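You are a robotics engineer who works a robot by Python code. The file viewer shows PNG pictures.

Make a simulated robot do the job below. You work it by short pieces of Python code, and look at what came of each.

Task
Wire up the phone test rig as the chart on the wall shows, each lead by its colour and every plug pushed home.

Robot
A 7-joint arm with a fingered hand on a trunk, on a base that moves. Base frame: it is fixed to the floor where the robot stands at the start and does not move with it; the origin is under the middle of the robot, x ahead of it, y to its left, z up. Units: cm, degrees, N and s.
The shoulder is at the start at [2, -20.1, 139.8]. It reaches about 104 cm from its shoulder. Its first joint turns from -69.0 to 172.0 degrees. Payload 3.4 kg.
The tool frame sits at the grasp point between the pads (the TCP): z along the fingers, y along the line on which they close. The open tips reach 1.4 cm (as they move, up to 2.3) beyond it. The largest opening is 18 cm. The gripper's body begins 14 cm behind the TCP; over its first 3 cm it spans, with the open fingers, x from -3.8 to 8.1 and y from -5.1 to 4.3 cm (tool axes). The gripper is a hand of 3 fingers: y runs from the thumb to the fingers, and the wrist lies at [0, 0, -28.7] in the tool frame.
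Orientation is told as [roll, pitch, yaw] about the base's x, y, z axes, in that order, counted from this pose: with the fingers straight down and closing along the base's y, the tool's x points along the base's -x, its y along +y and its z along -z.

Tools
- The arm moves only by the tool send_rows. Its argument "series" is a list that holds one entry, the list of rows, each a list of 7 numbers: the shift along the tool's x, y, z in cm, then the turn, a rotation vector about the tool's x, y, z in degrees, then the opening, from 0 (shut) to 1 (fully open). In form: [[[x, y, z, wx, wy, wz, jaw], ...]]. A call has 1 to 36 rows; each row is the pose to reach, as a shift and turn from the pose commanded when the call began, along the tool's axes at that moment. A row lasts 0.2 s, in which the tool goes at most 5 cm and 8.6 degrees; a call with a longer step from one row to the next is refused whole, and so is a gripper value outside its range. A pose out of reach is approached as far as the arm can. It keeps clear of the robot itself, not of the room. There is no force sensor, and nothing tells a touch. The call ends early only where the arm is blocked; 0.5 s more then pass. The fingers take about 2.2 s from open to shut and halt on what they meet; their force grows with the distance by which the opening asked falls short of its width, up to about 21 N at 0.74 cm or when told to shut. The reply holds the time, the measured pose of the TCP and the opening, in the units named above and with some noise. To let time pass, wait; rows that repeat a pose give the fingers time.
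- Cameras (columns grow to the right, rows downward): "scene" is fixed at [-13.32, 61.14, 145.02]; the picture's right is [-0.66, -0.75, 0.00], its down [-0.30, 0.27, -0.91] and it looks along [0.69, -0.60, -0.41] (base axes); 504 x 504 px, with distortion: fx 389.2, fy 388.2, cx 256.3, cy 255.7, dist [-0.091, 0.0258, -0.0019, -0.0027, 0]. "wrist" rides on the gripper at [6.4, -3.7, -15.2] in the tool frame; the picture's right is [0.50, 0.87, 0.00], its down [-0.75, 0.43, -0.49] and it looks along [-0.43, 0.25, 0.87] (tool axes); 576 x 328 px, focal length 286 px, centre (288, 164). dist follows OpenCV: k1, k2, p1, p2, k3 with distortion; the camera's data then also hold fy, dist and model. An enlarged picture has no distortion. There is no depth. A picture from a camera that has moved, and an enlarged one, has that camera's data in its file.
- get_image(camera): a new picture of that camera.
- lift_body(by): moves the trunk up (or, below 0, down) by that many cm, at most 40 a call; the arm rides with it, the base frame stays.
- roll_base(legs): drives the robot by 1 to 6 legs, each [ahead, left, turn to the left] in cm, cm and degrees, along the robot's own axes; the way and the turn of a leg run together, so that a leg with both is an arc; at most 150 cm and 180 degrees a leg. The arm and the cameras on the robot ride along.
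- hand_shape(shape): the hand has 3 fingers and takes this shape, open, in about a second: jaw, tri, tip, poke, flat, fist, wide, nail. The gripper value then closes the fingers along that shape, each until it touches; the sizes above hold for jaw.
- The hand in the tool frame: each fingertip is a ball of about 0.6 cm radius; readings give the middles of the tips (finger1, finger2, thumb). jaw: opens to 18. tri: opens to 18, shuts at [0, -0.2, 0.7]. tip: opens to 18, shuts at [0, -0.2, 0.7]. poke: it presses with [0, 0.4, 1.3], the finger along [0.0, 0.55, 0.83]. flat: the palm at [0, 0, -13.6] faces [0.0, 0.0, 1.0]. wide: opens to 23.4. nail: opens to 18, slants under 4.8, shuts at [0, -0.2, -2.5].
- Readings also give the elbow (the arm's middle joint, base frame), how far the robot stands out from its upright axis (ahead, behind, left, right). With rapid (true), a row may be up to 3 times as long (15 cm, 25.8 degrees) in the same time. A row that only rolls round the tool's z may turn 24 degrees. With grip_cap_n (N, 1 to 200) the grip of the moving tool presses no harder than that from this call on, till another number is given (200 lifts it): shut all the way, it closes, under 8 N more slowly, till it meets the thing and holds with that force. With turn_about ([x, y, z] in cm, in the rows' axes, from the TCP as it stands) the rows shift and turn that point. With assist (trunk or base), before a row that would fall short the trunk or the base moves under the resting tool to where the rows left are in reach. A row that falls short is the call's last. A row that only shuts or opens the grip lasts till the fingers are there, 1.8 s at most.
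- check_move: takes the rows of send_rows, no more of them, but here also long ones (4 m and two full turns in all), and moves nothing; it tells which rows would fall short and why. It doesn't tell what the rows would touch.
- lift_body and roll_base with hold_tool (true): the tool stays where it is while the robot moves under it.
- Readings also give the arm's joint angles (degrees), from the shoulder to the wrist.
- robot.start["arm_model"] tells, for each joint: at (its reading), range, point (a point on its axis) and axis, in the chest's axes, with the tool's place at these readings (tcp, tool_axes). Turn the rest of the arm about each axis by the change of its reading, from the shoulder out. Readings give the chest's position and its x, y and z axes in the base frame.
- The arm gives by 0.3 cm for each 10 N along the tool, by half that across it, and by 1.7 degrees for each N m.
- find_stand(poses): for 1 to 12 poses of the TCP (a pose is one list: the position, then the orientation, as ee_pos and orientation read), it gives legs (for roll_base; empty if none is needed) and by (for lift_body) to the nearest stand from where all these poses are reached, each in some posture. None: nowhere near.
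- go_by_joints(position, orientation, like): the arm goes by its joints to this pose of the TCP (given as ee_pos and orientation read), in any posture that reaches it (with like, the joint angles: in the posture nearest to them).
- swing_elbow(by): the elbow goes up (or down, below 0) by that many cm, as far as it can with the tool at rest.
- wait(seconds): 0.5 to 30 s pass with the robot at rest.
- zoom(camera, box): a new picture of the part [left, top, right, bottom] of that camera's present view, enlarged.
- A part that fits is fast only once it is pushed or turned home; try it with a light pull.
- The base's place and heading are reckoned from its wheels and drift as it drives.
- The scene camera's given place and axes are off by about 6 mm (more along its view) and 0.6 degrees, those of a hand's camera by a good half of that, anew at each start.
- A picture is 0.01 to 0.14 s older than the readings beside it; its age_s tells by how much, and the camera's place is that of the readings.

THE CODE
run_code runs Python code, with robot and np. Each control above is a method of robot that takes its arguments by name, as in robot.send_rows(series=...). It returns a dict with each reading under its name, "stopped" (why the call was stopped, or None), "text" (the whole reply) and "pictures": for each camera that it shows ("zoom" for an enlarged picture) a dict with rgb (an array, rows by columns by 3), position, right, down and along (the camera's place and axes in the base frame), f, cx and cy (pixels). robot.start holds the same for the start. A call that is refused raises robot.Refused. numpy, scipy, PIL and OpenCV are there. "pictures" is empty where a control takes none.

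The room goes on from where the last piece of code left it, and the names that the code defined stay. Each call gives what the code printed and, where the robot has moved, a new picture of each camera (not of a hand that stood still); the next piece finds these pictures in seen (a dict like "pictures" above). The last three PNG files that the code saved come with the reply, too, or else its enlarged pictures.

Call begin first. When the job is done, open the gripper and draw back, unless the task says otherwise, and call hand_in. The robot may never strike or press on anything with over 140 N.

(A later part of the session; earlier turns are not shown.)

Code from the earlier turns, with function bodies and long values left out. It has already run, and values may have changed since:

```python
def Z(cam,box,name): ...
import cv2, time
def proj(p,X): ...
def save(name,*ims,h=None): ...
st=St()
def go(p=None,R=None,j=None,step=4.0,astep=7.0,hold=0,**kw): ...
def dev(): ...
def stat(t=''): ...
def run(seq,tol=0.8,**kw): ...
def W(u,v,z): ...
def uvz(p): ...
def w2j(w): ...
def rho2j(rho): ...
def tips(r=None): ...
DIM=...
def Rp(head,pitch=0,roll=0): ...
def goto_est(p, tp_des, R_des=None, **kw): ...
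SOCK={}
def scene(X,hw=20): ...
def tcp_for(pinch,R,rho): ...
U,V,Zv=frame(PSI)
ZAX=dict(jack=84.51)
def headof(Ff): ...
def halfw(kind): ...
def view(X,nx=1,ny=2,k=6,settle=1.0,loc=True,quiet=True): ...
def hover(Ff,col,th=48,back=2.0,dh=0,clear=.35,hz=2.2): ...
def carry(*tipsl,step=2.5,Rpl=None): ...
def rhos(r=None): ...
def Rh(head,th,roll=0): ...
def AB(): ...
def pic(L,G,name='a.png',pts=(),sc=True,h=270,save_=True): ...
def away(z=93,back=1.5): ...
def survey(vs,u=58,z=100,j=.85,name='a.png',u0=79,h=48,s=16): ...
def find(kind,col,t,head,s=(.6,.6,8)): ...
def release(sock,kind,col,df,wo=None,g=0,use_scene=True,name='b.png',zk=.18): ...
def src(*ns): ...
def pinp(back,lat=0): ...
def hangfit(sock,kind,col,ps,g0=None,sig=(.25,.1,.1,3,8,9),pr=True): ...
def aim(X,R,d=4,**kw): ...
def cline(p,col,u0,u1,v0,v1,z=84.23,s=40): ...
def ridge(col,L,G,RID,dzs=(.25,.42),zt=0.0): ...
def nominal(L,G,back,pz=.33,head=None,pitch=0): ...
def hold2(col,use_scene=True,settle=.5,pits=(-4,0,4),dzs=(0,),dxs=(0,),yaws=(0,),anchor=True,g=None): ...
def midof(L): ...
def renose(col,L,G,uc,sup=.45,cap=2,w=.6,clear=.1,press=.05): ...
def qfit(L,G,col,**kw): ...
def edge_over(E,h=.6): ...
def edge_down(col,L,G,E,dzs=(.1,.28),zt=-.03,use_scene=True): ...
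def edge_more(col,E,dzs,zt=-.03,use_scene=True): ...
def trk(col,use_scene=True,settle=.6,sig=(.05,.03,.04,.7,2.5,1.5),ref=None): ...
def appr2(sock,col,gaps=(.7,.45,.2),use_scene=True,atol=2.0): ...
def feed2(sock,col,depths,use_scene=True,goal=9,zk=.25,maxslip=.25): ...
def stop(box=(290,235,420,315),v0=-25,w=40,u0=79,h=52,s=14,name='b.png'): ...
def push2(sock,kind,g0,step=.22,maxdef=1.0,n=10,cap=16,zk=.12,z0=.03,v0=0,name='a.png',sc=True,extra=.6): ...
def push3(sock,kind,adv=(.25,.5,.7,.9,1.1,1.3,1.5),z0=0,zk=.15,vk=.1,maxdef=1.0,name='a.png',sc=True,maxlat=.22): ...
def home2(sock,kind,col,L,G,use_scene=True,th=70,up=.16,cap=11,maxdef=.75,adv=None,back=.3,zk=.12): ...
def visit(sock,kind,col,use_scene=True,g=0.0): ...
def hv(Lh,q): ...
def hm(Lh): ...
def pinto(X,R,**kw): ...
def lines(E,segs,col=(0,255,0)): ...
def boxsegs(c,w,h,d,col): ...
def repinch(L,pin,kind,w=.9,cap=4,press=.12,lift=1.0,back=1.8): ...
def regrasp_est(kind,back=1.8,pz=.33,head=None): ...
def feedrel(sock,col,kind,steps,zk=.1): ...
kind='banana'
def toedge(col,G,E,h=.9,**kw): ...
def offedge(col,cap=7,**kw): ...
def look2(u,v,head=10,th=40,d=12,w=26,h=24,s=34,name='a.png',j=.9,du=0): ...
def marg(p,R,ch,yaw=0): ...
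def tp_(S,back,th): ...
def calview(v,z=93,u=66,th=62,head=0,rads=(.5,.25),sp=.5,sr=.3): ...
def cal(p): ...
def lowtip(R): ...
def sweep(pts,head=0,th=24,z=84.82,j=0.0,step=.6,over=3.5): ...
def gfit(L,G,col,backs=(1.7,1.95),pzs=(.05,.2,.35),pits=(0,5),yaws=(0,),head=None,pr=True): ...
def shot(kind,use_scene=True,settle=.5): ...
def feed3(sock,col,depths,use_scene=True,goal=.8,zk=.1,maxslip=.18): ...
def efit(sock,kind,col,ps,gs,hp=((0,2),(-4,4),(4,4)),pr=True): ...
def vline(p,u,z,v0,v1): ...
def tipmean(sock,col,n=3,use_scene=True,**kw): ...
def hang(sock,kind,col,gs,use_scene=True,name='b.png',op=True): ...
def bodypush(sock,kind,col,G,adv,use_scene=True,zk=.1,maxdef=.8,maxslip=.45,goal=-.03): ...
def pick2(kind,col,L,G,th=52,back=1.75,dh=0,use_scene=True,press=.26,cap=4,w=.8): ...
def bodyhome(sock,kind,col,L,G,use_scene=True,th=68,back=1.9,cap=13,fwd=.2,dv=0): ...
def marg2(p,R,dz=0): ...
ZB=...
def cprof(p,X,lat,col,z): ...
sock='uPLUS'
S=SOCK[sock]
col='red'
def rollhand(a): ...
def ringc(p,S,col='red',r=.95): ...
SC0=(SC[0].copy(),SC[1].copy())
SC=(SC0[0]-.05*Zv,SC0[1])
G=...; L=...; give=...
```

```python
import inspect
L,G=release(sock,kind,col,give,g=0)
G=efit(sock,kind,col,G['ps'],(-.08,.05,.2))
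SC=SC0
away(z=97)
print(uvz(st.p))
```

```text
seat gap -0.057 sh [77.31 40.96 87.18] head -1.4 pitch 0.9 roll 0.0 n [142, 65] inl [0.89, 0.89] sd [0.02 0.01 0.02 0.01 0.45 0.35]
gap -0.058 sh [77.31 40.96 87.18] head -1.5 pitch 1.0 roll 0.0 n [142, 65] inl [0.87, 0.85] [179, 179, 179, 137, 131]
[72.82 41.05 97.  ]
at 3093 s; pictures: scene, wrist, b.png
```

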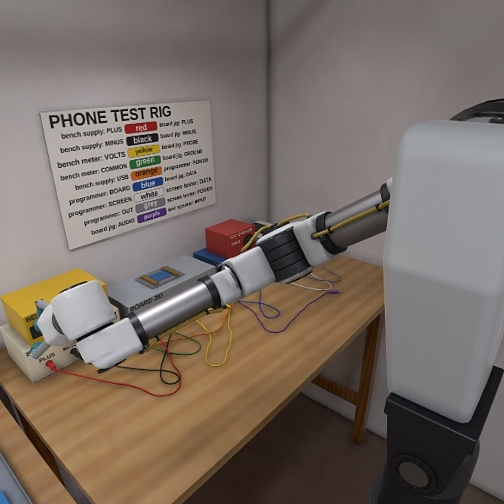

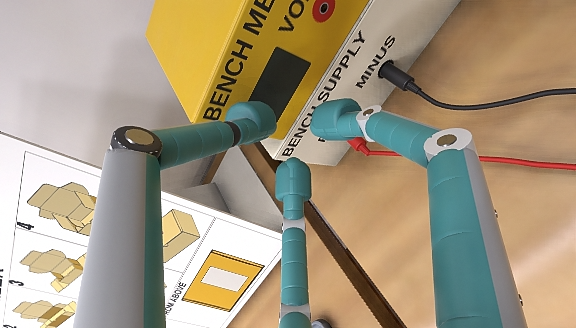

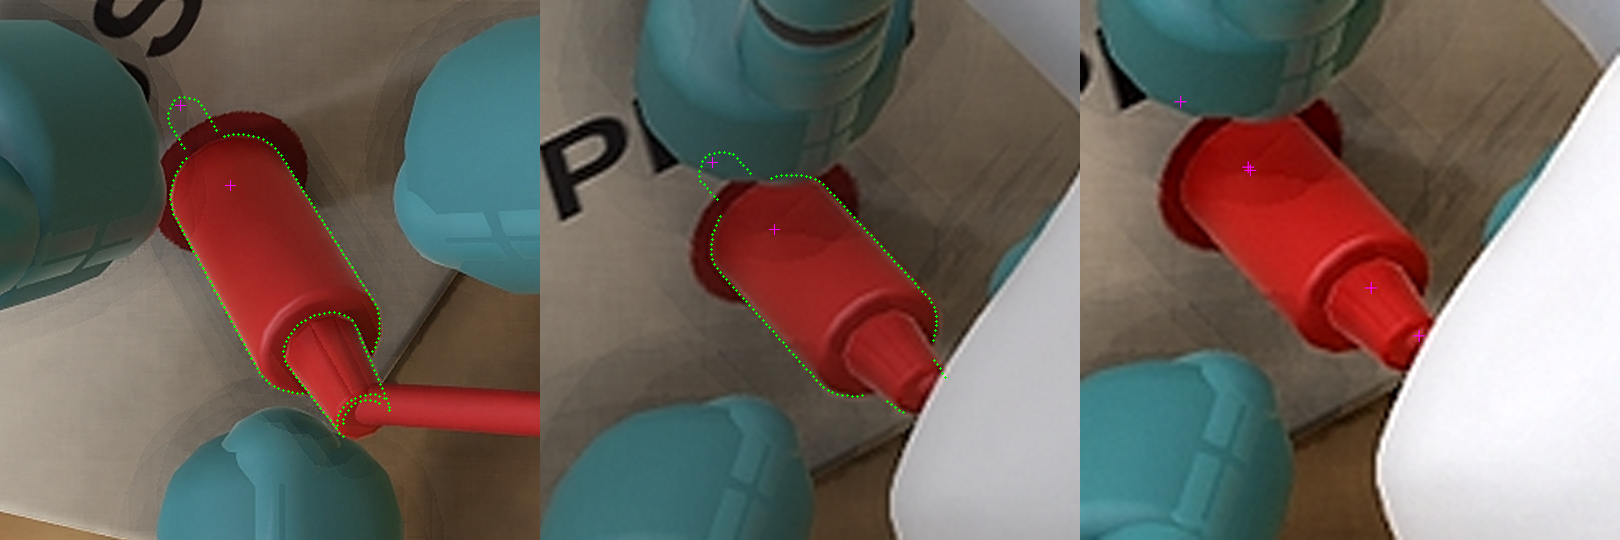

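```python
go(W(62,38,101),Rh(0,45),step=2.5)
P=survey([24,10,-4,-18],u=56,z=104,j=.9,s=19,h=42)
print(st.r['joints'] if 'joints' in st.r else [k for k in st.r])
```

```text
['stopped', 'text', 'clock', 'ee_pos', 'orientation', 'gripper_width', 'shape', 'fingertips', 'joint angles', 'elbow', 'trunk travel left (down, up)', 'robot x, y, heading', 'stands out', 'chest position', 'chest axes', 'pictures']
at 3106 s; pictures: scene, wrist, a.png
```

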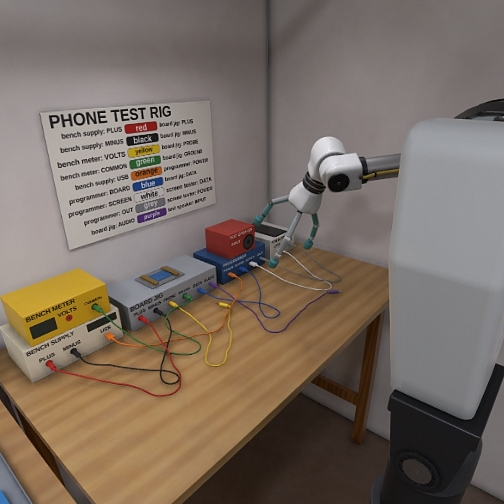

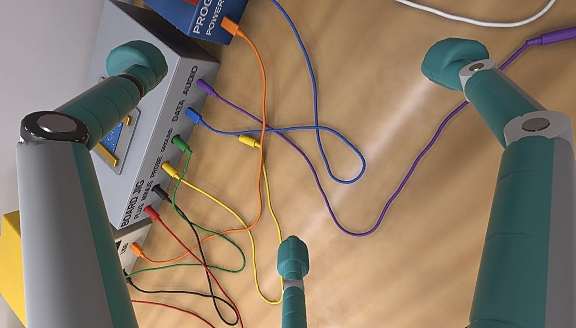

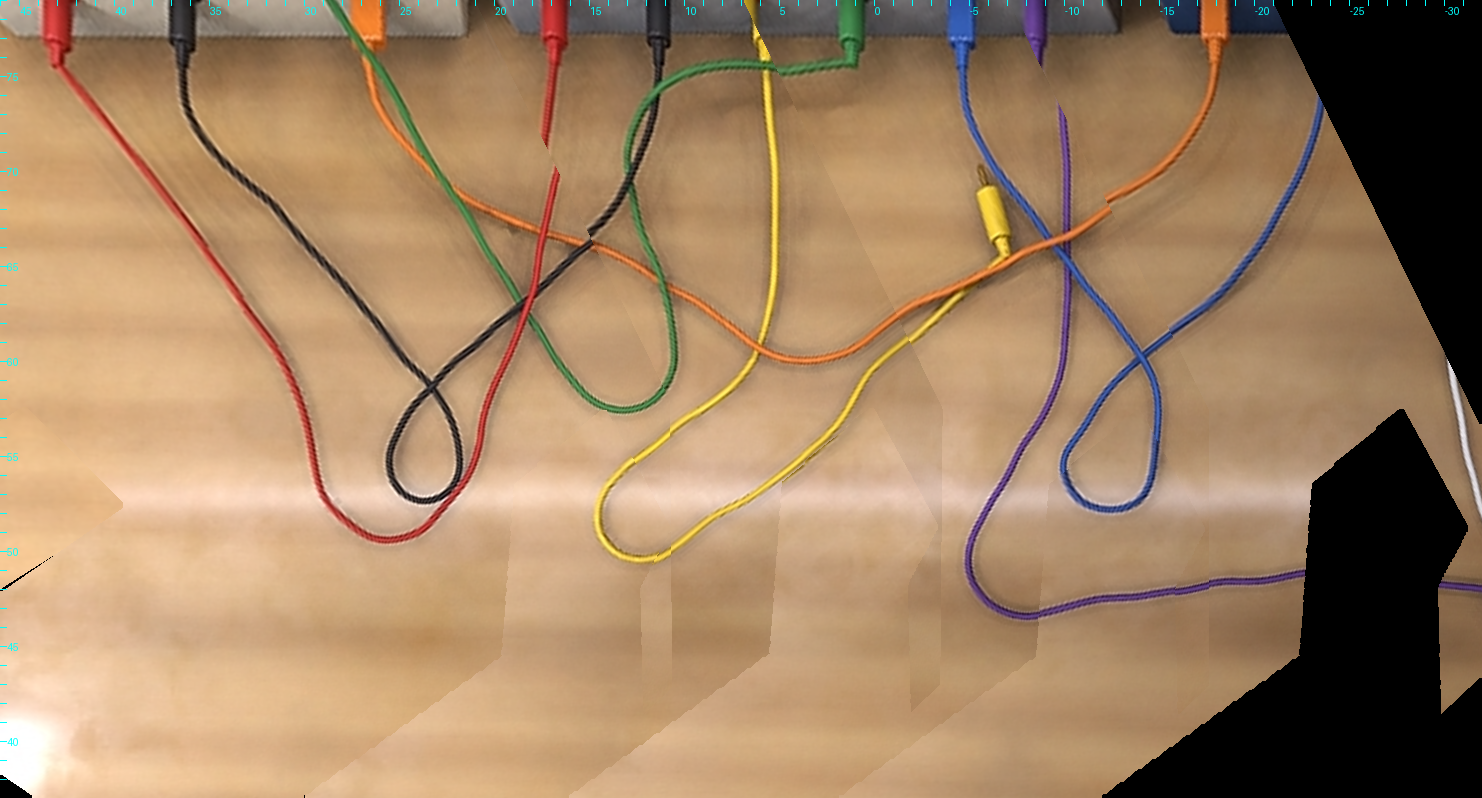

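```python
q=look2(67,-5,head=17,th=40,d=8,w=18,h=16,s=50,j=.5)
Z('scene',(195,275,255,335),'b.png')
print(DIM['banana'],ZAX['banana'],st.r['joint angles'])
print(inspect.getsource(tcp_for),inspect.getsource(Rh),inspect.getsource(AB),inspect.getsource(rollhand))
```

```text
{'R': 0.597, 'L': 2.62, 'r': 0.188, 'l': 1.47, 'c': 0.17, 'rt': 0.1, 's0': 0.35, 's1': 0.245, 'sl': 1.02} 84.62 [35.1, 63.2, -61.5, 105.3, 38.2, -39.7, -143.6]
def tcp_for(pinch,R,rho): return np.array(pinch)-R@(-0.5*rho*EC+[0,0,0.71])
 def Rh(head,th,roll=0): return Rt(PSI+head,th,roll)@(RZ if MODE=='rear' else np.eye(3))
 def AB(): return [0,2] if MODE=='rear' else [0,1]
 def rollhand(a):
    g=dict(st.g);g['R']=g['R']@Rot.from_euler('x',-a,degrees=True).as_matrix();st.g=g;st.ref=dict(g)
at 3109 s; pictures: scene, wrist, a.png, b.png
```

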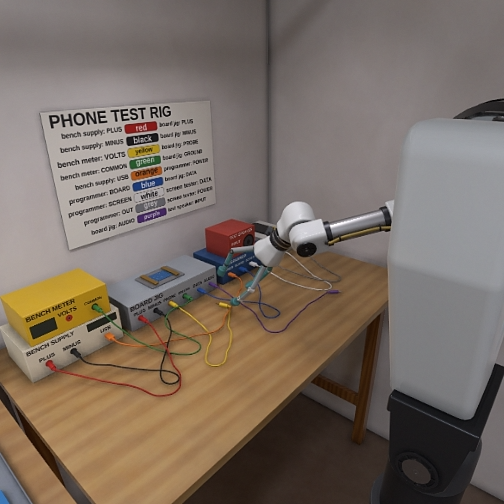

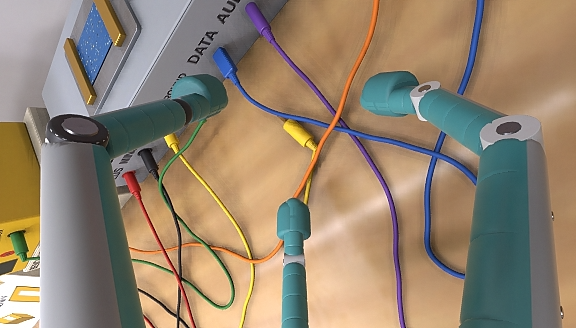

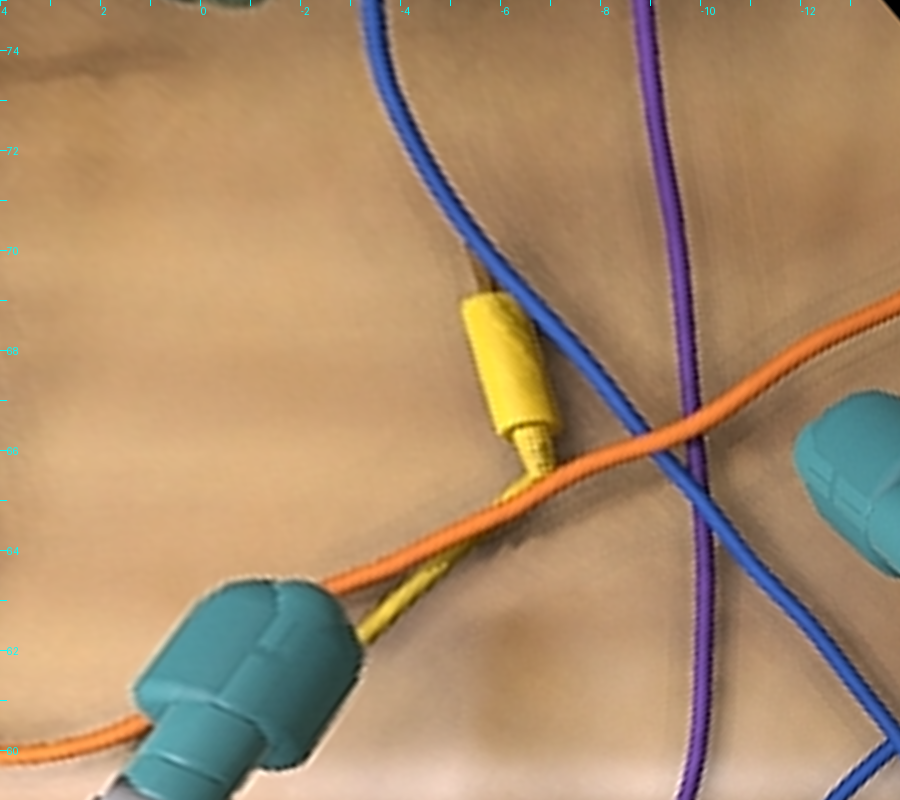

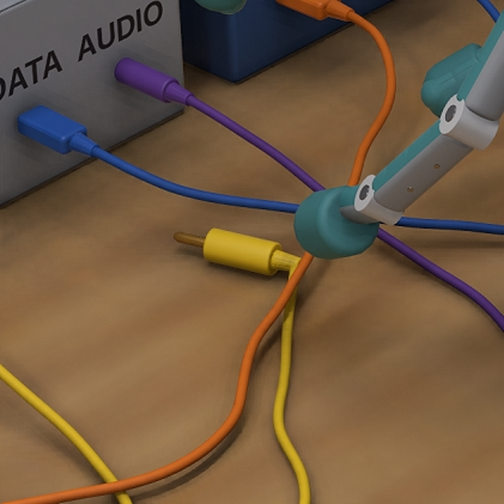

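```python
kind='banana';col='yellow';sock='mVOLTS'
L,G=find(kind,col,W(69.15,-5.7,84.62),17,s=(.4,.3,6))
L,G=hover(G,col,th=36,back=1.6)
pic(L,G)
print(st.r['joint angles'])
```

```text
find sh [68.83 -5.96 84.62] head 16.3 pitch -0.1 roll -0.0 n [154, 91] inl [0.92, 0.91]
hover sh [68.82 -5.96 84.62] head 16.2 pitch -0.0 roll -0.0 n [166] inl [0.82] sd [0.01 0.01 0.02 0.01 0.49 0.21]
[40.0, 54.9, -64.3, 97.3, 41.2, -44.8, -146.9]
at 3113 s; pictures: scene, wrist, a.png
```

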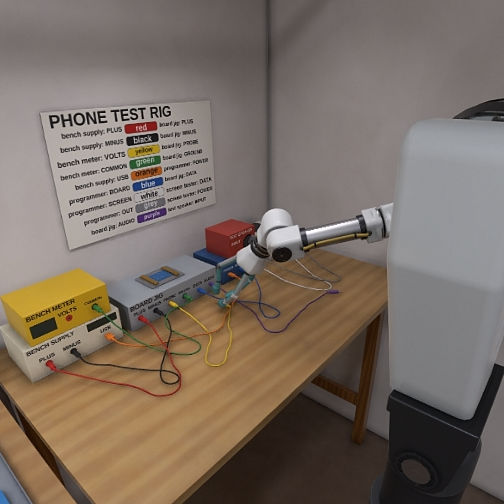

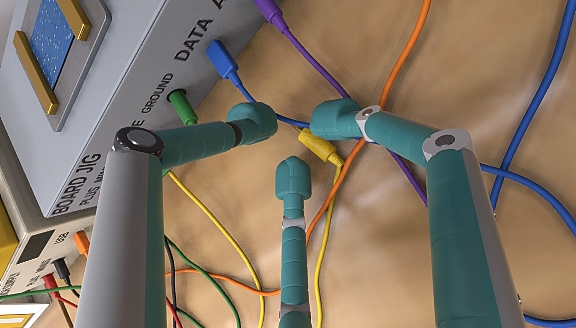

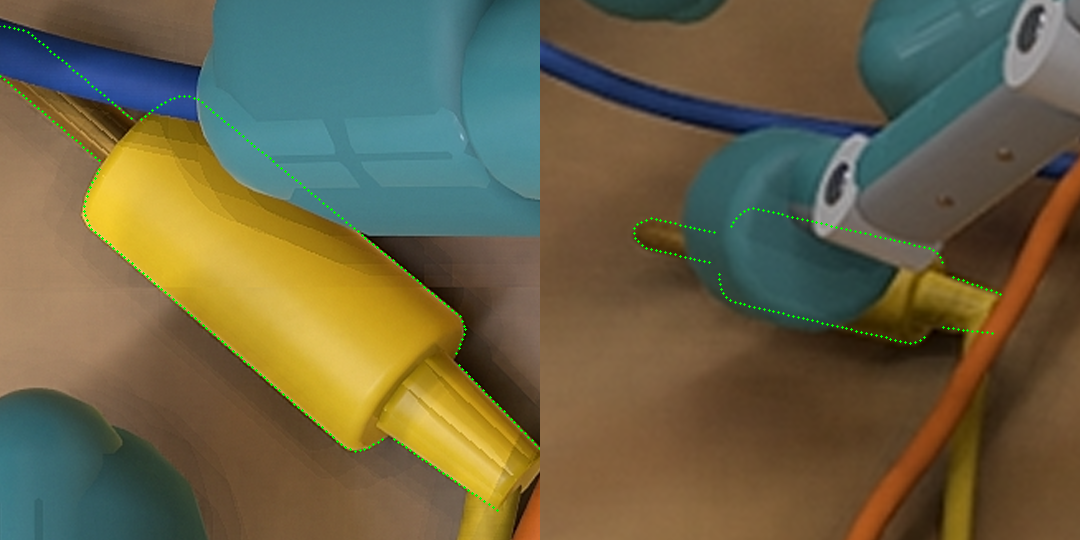

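```python
def carve(ps,hue,u0,u1,v0,v1,z0=84.1,z1=87.5,d=.08,dh=12):
    us,vs,zs=np.meshgrid(np.arange(u0,u1,.5),np.arange(v0,v1,d),np.arange(z0,z1,d),indexing='ij')
    X=us[...,None]*U+vs[...,None]*V+zs[...,None]*Zv+W(0,0,0);ok=np.ones(us.shape,bool)
    for p in ps:
        h=cv2.cvtColor(p['rgb'].astype(np.uint8),cv2.COLOR_RGB2HSV).astype(int);m=(abs((h[...,0]-hue+90)%180-90)<dh)&(h[...,1]>100)
        uv=proj(p,X).astype(int);ins=(uv[...,0]>=0)&(uv[...,0]<m.shape[1])&(uv[...,1]>=0)&(uv[...,1]<m.shape[0])
        ok&=ins&m[uv[...,1].clip(0,m.shape[0]-1),uv[...,0].clip(0,m.shape[1]-1)]
    for i in range(len(us)):
        if ok[i].any(): print(us[i,0,0],vs[i][ok[i]].mean().round(2),zs[i][ok[i]].mean().round(2),ok[i].sum())
carve([q,P[1],P[2]],113,65,72,-11,-3)
print(tips())
```

```text
[[67.93 -8.04 86.81]
 [67.04 -4.97 86.75]
 [69.6  -5.89 88.4 ]]
at 3113 s; pictures: none, as the robot has not moved
```

```python
go(st.p+W(-1,0,2.5),step=1)
Lz=view(W(68,-8,85.3),1,1,3,settle=.8)
Zs=scene(W(68,-8,85.3))
for p in (Lz,Zs,q):
    print(p['rgb'].shape,p['rgb'].dtype,uvz(p['position']))
carve([q,Zs],113,65,73,-12,-3,dh=14)
carve([Lz,Zs],113,65,73,-12,-3,dh=14)
print('orange');carve([q,Zs],11,63,68,-12,-3,dh=3)
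save('a.png',Zs['rgb'])
```

```text
(328, 576, 3) uint8 [ 62.8  -14.13 105.18]
(504, 504, 3) uint8 [ -4.77  62.11 144.8 ]
(328, 576, 3) uint8 [ 60.   -16.93 105.42]
65.0 -10.15 85.2 29
65.5 -9.7 85.31 24
66.5 -8.85 85.49 17
67.0 -8.46 85.61 16
67.5 -8.15 85.63 7
69.5 -6.37 86.15 17
70.0 -6.04 86.3 18
70.5 -5.73 86.43 18
71.0 -5.52 86.61 15
71.5 -5.32 86.76 16
72.0 -5.21 86.86 15
72.5 -5.12 86.96 17
69.5 -6.38 86.17 20
70.0 -6.04 86.3 18
70.5 -5.76 86.44 20
71.0 -5.51 86.62 20
71.5 -5.32 86.76 20
72.0 -5.19 86.88 20
72.5 -5.12 86.95 19
orange
63.0 -4.4 86.26 250
63.5 -4.64 85.72 353
64.0 -5.73 85.77 420
64.5 -6.63 85.59 402
65.0 -7.92 85.8 325
65.5 -8.74 85.69 451
66.0 -9.58 85.55 438
66.5 -10.69 85.58 346
67.0 -11.15 85.17 275
67.5 -11.47 84.58 128
at 3115 s; pictures: scene, wrist, a.png
```

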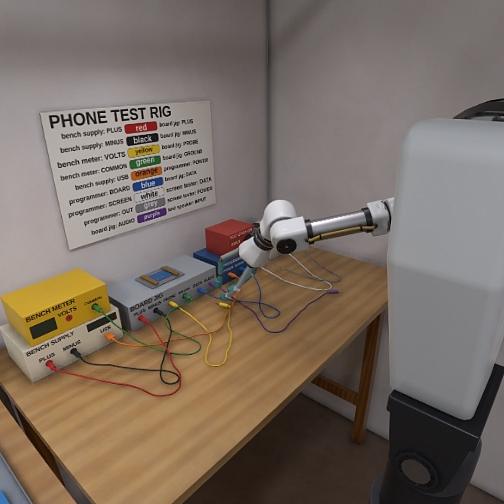

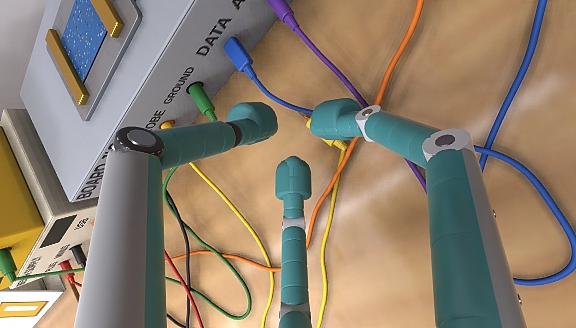

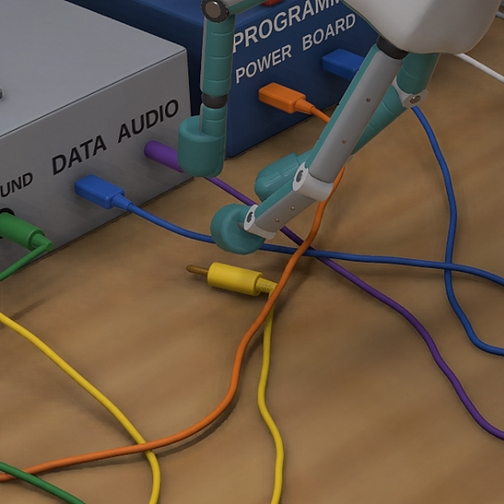

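```python
L,G=hover(G,col,th=36,back=2.0,hz=3)
def pinch_side(L,Ff,side,th=36,back=2.0,clear=.2,press=.05,w=.8,cap=3,over=.3):
    kind=Ff['kind'];rc=(halfw(kind)+.6)/.866;rho=rc+clear/.866;R=Rh(headof(Ff),th);rf=rc-.15
    pin=Ff['t']-back*Ff['R'][:,0];pin[2]=ZB;sl=side*Ff['R'][:,1]*[1,1,0]
    goto_est(L,tcp_for(pin+sl,R,rho)+[0,0,2.5],R,step=1,j=rho2j(rho));go(st.p-[0,0,1.4],step=.5,hold=1)
    go(st.p-sl*(1+over/side),step=.4,hold=1);go(st.p+sl*over/side-[0,0,.5],step=.4);go(st.p-[0,0,.6],step=.3,hold=1)
    p0=st.p.copy();p1=p0+tcp_for(pin,R,rf)-tcp_for(pin,R,rho)-[0,0,press]
    w0=2*rho-1.2;n=max(1,int((w0-w)/.32));seq=[]
    for i in range(1,n+1): seq+=[(p0+(p1-p0)*min(1,i/max(1,n-.9)),st.R,w2j(w0+(w-w0)*i/n))]*2
    run(seq+[seq[-1]]*2,grip_cap_n=cap)
    print(' shut z',tips()[:,2],rhos(),st.r['gripper_width'],'dev',dev()[0])
    st.g=dict(kind=kind,t=R.T@(Ff['t']-tcp_for(pin,R,rf)-[0,0,.05]),R=R.T@Ff['R'])
pinch_side(L,G,.8,back=1.95)
Z('scene',(195,275,255,335),'a.png')
```

```text
hover sh [68.82 -5.95 84.62] head 16.1 pitch -0.1 roll -0.0 n [145] inl [0.81] sd [0.01 0.01 0.02 0.01 0.49 0.22]
 shut z [84.98 85.01 85.75] [1.17 0.91 0.85] 0.91 dev [ 0.11 -0.02 -0.02]
at 3124 s; pictures: scene, wrist, a.png
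```

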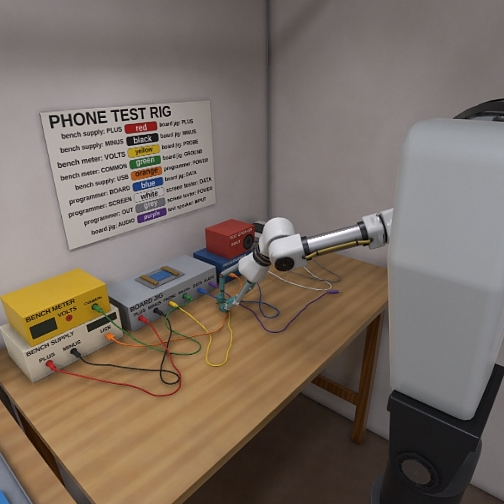

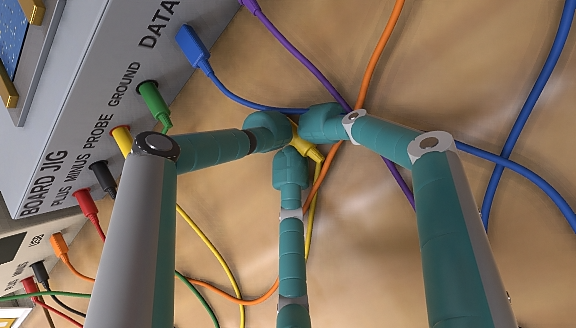

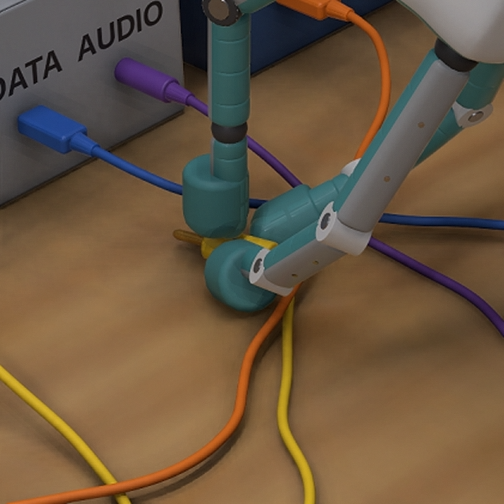

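```python
go(st.p+W(.3,2,.05),step=.4,hold=1)
Z('scene',(195,275,255,335),'a.png')
go(st.p+W(1.0,4.2,.0),step=.5,hold=1)
Z('scene',(190,278,250,338),'b.png');print(rhos(),tips())
```

```text
[1.24 1.05 0.8 ] [[68.82 -1.35 84.96]
 [68.16  0.68 84.86]
 [69.37  0.02 85.65]]
at 3128 s; pictures: scene, wrist, a.png, b.png
```

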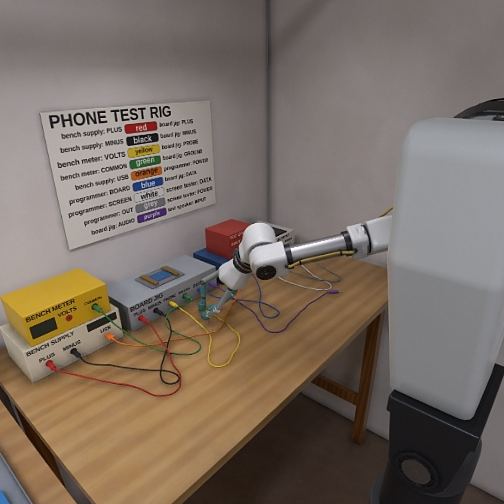

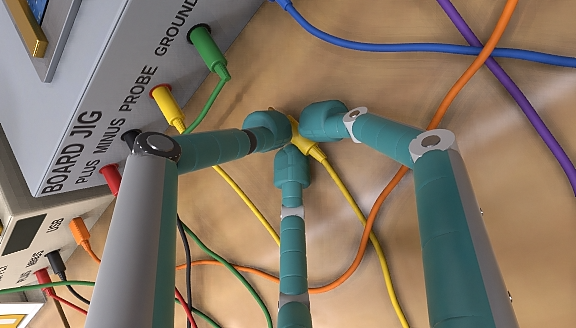

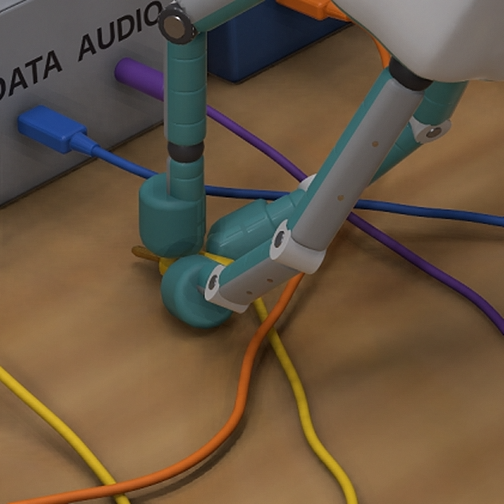

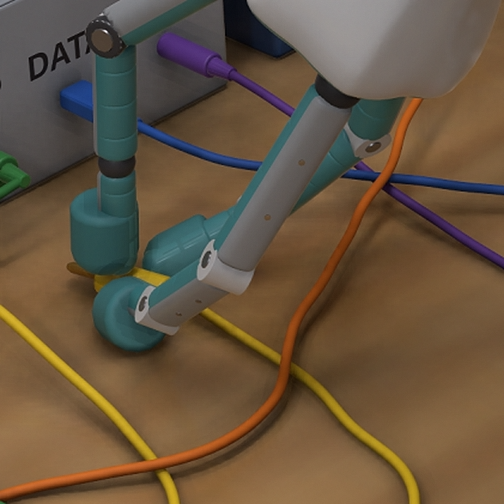

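```python
go(j=rho2j((halfw(kind)+.95)/.866),hold=2);go(st.p+W(-1,0,3),step=1)
aim(W(69.5,.2,84.6),Rh(12,50),d=6,j=.25)
L,G=find(kind,col,W(70.1,.25,84.62),16,s=(.5,.4,8))
L,G=hover(G,col,th=52,back=1.8)
pic(L,G);print(st.r['joint angles'])
```

```text
find sh [70.24 -0.16 84.61] head 13.9 pitch -0.0 roll -0.0 n [177, 77] inl [0.89, 0.88]
hover sh [70.23 -0.17 84.62] head 13.9 pitch -0.1 roll -0.0 n [209] inl [0.91] sd [0.01 0.01 0.02 0.01 0.27 0.15]
[25.3, 48.8, -56.4, 96.9, 8.3, -33.4, -126.8]
at 3137 s; pictures: scene, wrist, a.png
```

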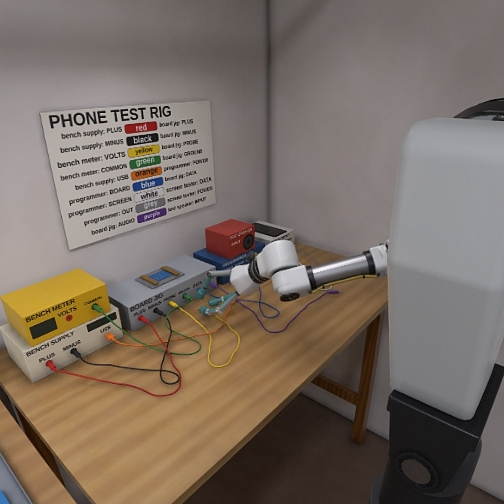

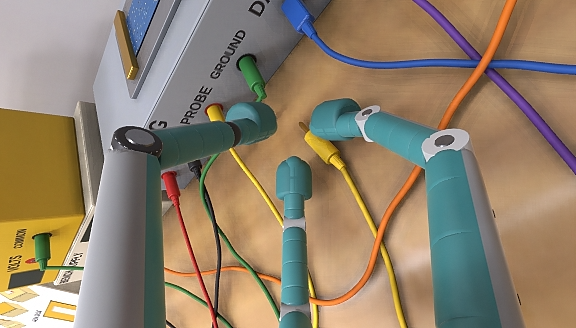

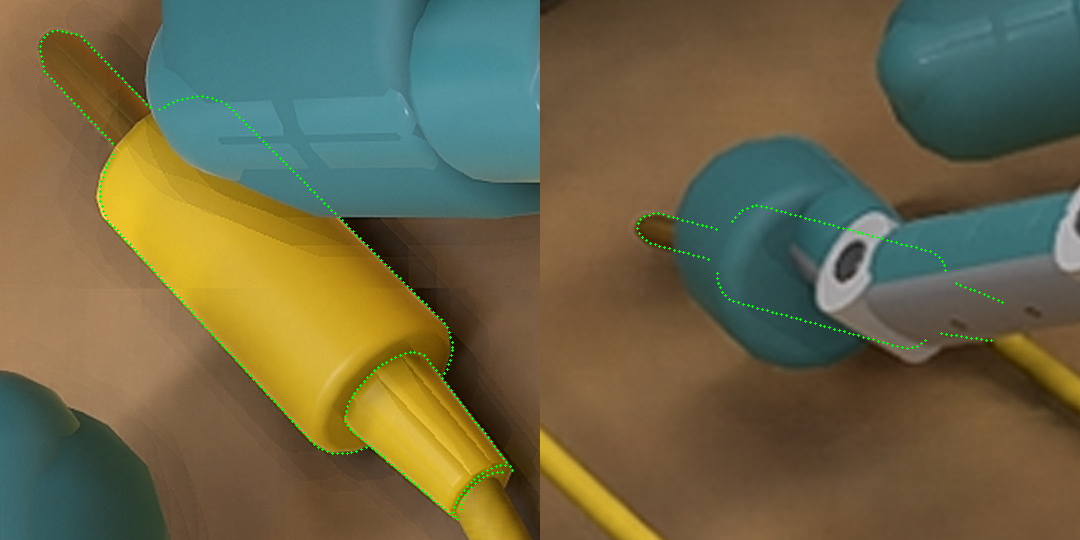

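```python
L,G=pick2(kind,col,L,G,th=52,back=1.8,press=.36)
```

```text
shut t 3145.4 z [84.53 84.54 85.87] [1.2  1.13 1.24] 1.59 dev [ 0.1   0.02 -0.09]
[84.76 84.73 85.87] [1.12 1.04 1.01]
[158, 142, 142, 121, 120, 111] sh [70.35 -0.16 85.71] head 14.2 pitch -0.7 roll -0.3 n [91, 41] inl [0.88, 0.95] pin [-1.83 -0.03  0.11] [1.14 1.05 0.89]
at 3148 s; pictures: scene, wrist, a.png
```

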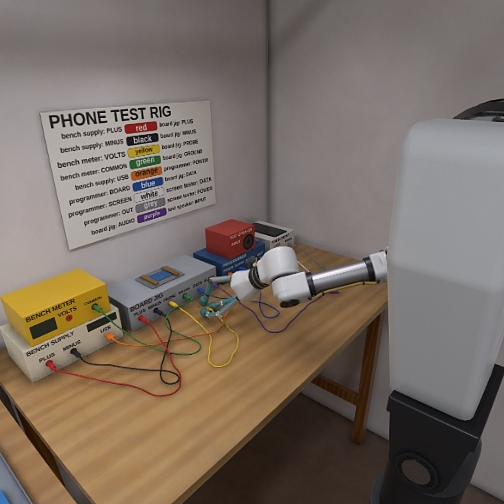

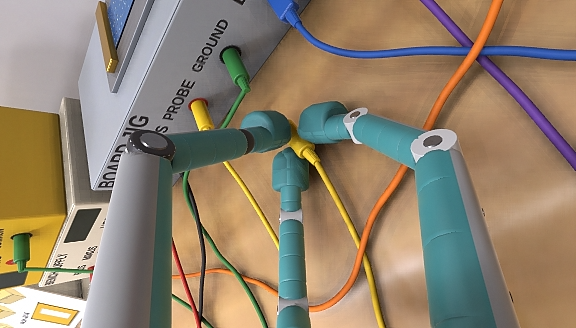

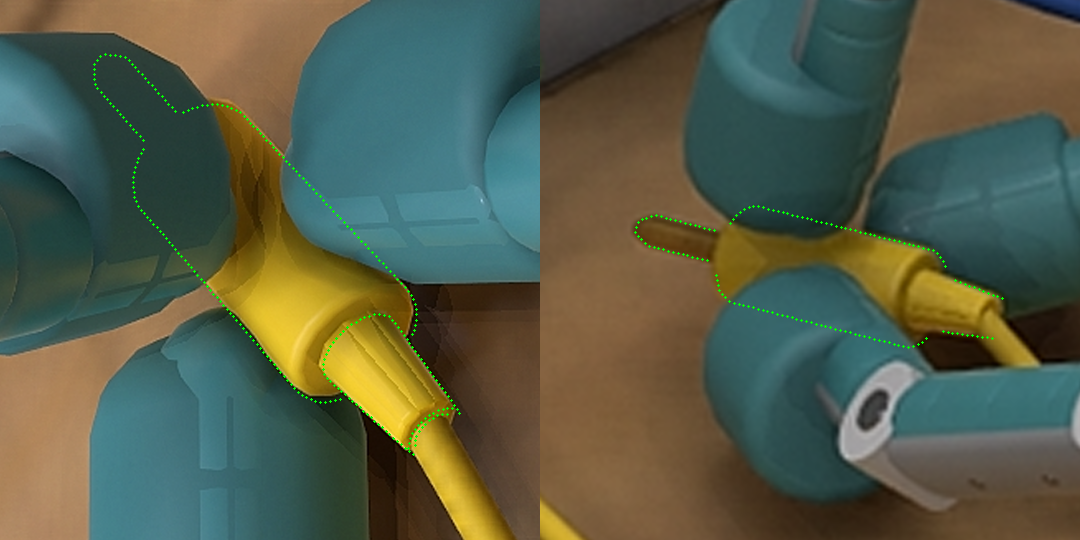

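```python
carry(W(71.5,1.5,90),step=1,Rpl=Rp(12))
carry(W(71.5,9,95),W(71.5,17,99),step=1.5,Rpl=Rp(10))
go(hold=2)
Z('scene',(110,270,270,430),'a.png');print(rhos(),st.r['joint angles'])
```

```text
[1.11 1.05 0.89] [34.0, 32.4, -59.0, 110.3, 3.2, -66.6, -122.9]
at 3155 s; pictures: scene, wrist, a.png
```

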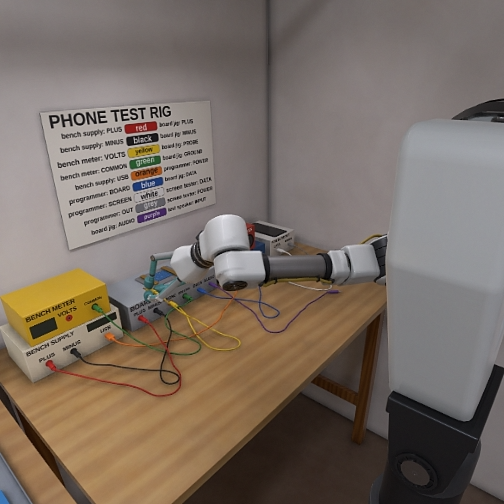

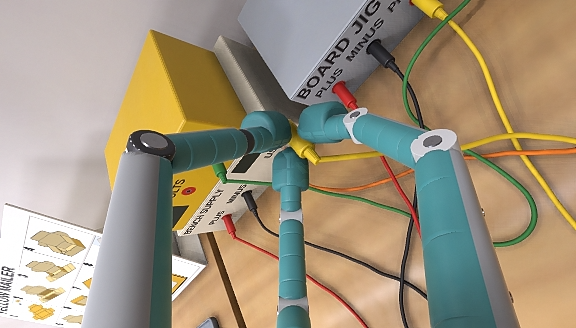

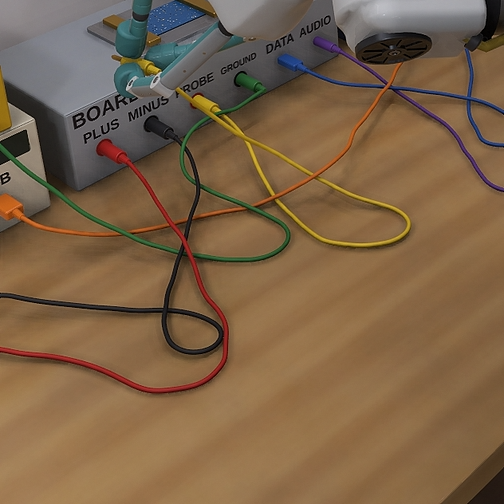

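```python
carry(W(71,26,101),step=1.2,Rpl=Rp(5));go(hold=2)
Z('scene',(90,260,270,440),'a.png');print(rhos())
carry(W(71,34,101),step=1.0,Rpl=Rp(3));go(hold=2)
Z('scene',(70,250,270,450),'b.png');print(rhos(),st.r['joint angles'])
```

```text
[1.11 1.05 0.89]
[1.11 1.05 0.89] [40.3, 6.4, -67.1, 95.2, -8.4, -82.8, -113.8]
at 3163 s; pictures: scene, wrist, a.png, b.png
```

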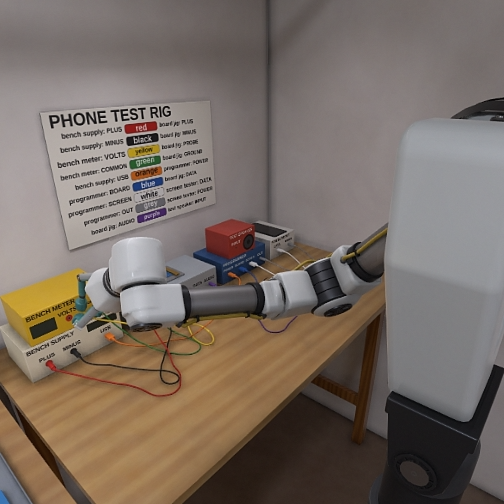

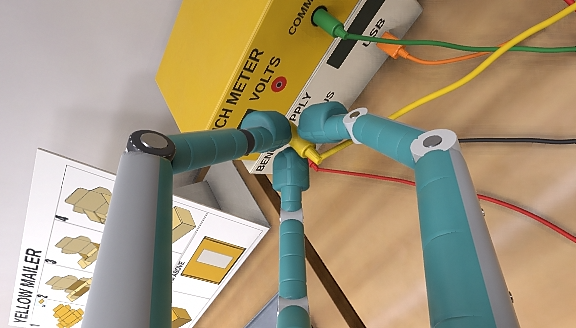

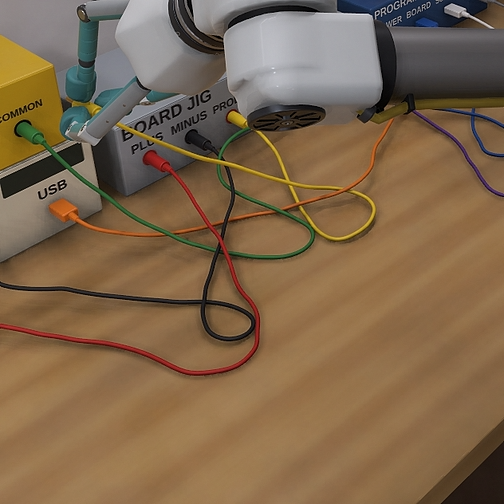

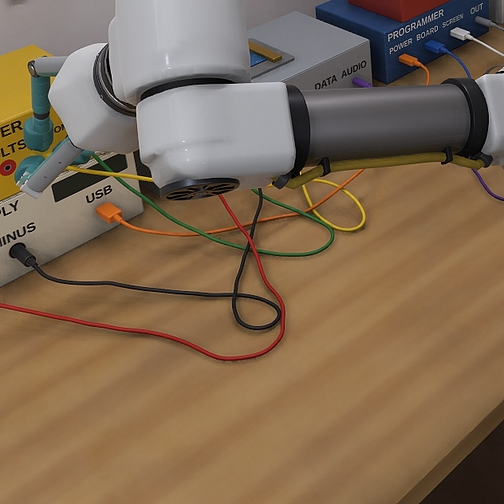

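```python
carry(W(71,40,101),step=1.0,Rpl=Rp(2));go(hold=2)
print(rhos())
S=SOCK[sock];print(uvz(S),SC,SC0)
carry(S-4.5*U+[0,0,1],S-4*U,step=1.2,Rpl=Rp(0))
L,G=shot(kind,True);G=gfit(L,G,col,backs=(1.75,1.9),pzs=(.1,.25),pits=(-2,3),yaws=(0,),head=0);pic(L,G)
print(st.r['joint angles'])
Z('scene',(130,270,250,390),'b.png')
```

```text
[1.11 1.05 0.89]
[77.25 33.94 96.18] (array([-13.8 ,  60.75, 144.8 ]), array([[-0.66, -0.3 ,  0.69],
       [-0.75,  0.28, -0.6 ],
       [-0.02, -0.91, -0.41]])) (array([-13.8 ,  60.75, 144.8 ]), array([[-0.66, -0.3 ,  0.69],
       [-0.75,  0.28, -0.6 ],
       [-0.02, -0.91, -0.41]]))
[106, 104, 103, 100, 100, 90] sh [71.98 33.88 95.93] head 1.3 pitch 1.1 roll -0.0 n [98, 12] inl [0.86, 0.92] pin [-1.86 -0.04  0.29] [1.09 1.05 0.89]
[39.5, 4.2, -68.1, 85.2, -11.1, -76.8, -109.5]
at 3177 s; pictures: scene, wrist, a.png, b.png
```

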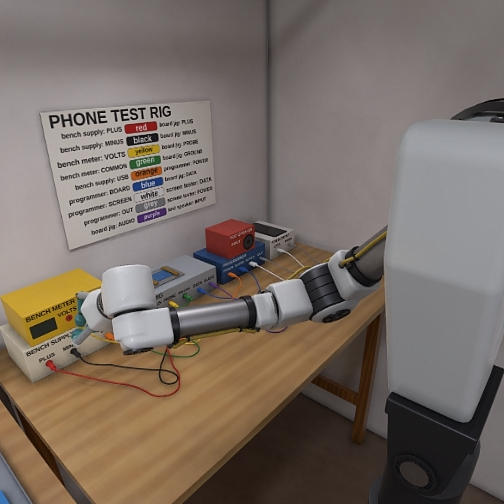

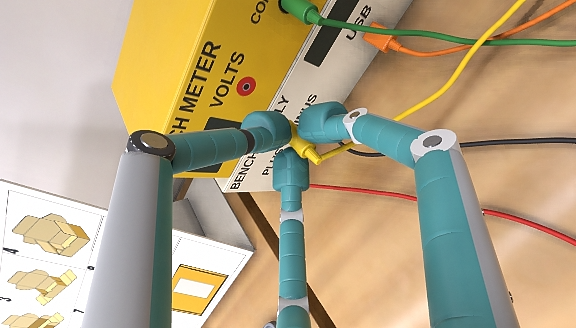

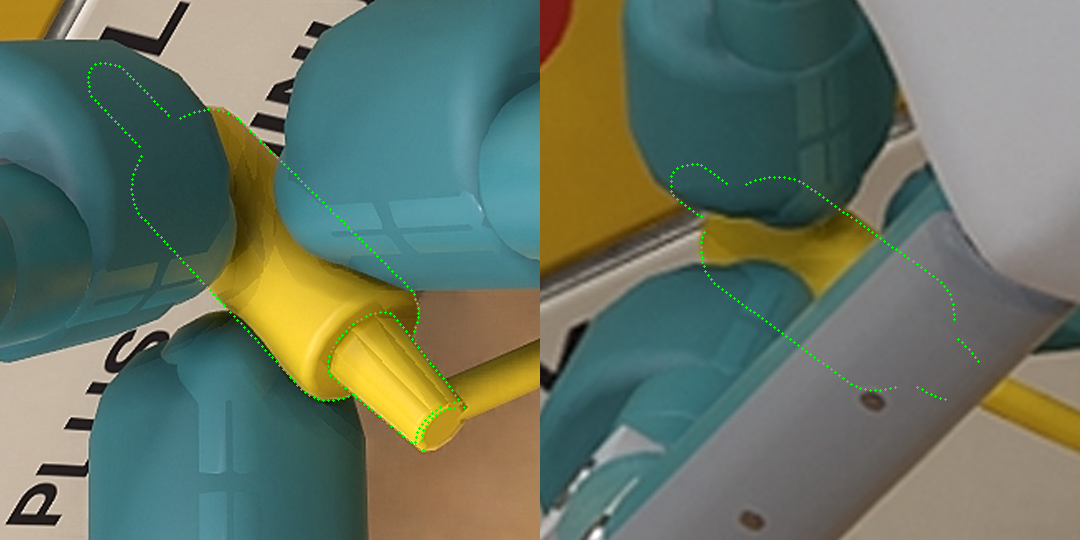

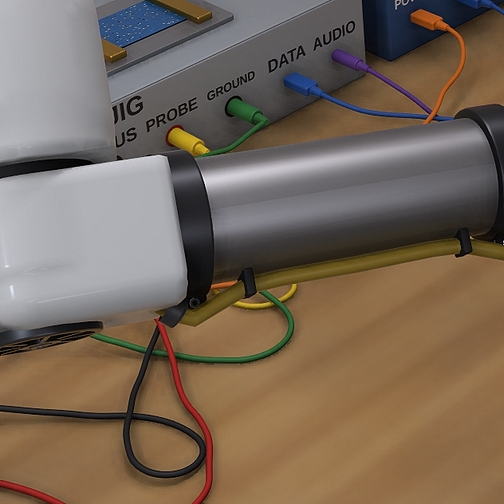

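```python
rollhand(22)
carry(S-3*U,step=1,Rpl=Rp(0))
L,G=shot(kind,True);G=gfit(L,G,col,backs=(1.75,1.9),pzs=(.1,.25),pits=(-2,3),yaws=(0,),head=0);pic(L,G)
print(st.r['joint angles'])
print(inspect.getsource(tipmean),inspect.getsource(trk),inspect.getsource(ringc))
```

```text
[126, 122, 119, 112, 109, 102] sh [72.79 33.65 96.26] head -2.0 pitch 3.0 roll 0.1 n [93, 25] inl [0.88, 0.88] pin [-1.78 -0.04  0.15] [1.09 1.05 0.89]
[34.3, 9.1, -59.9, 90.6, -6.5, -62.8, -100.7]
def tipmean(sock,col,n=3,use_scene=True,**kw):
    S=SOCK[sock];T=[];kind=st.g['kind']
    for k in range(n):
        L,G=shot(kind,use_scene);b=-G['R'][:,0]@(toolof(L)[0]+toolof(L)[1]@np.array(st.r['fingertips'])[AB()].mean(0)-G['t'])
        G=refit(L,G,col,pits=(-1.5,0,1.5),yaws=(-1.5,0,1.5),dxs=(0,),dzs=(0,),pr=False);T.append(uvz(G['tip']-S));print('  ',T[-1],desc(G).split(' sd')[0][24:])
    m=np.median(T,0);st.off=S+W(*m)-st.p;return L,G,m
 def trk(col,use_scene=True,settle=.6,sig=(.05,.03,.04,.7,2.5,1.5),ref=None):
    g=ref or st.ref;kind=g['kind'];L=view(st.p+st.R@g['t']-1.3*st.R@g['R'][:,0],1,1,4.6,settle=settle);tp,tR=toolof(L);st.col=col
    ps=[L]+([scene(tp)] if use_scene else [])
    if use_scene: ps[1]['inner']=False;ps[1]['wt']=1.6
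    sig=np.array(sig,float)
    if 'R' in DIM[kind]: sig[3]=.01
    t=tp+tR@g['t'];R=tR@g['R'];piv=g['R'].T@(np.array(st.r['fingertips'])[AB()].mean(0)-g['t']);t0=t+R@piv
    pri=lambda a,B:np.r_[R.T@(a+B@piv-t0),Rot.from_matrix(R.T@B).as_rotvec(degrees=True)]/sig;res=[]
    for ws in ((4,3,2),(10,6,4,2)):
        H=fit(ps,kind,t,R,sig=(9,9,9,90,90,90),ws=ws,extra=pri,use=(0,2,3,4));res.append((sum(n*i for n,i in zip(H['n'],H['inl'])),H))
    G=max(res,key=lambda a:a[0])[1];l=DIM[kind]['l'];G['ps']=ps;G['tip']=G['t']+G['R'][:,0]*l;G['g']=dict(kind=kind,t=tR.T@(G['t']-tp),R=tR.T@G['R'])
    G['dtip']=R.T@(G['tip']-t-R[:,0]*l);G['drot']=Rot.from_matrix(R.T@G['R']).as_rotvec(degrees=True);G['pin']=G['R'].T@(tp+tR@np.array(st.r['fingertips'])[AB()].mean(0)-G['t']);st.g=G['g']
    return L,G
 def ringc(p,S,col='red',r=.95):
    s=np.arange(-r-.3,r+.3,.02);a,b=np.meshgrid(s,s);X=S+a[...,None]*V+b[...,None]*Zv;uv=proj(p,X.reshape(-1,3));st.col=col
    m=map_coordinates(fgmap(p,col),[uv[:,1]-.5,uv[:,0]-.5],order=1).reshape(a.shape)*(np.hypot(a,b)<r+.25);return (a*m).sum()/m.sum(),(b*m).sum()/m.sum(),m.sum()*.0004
at 3184 s; pictures: scene, wrist, a.png
```

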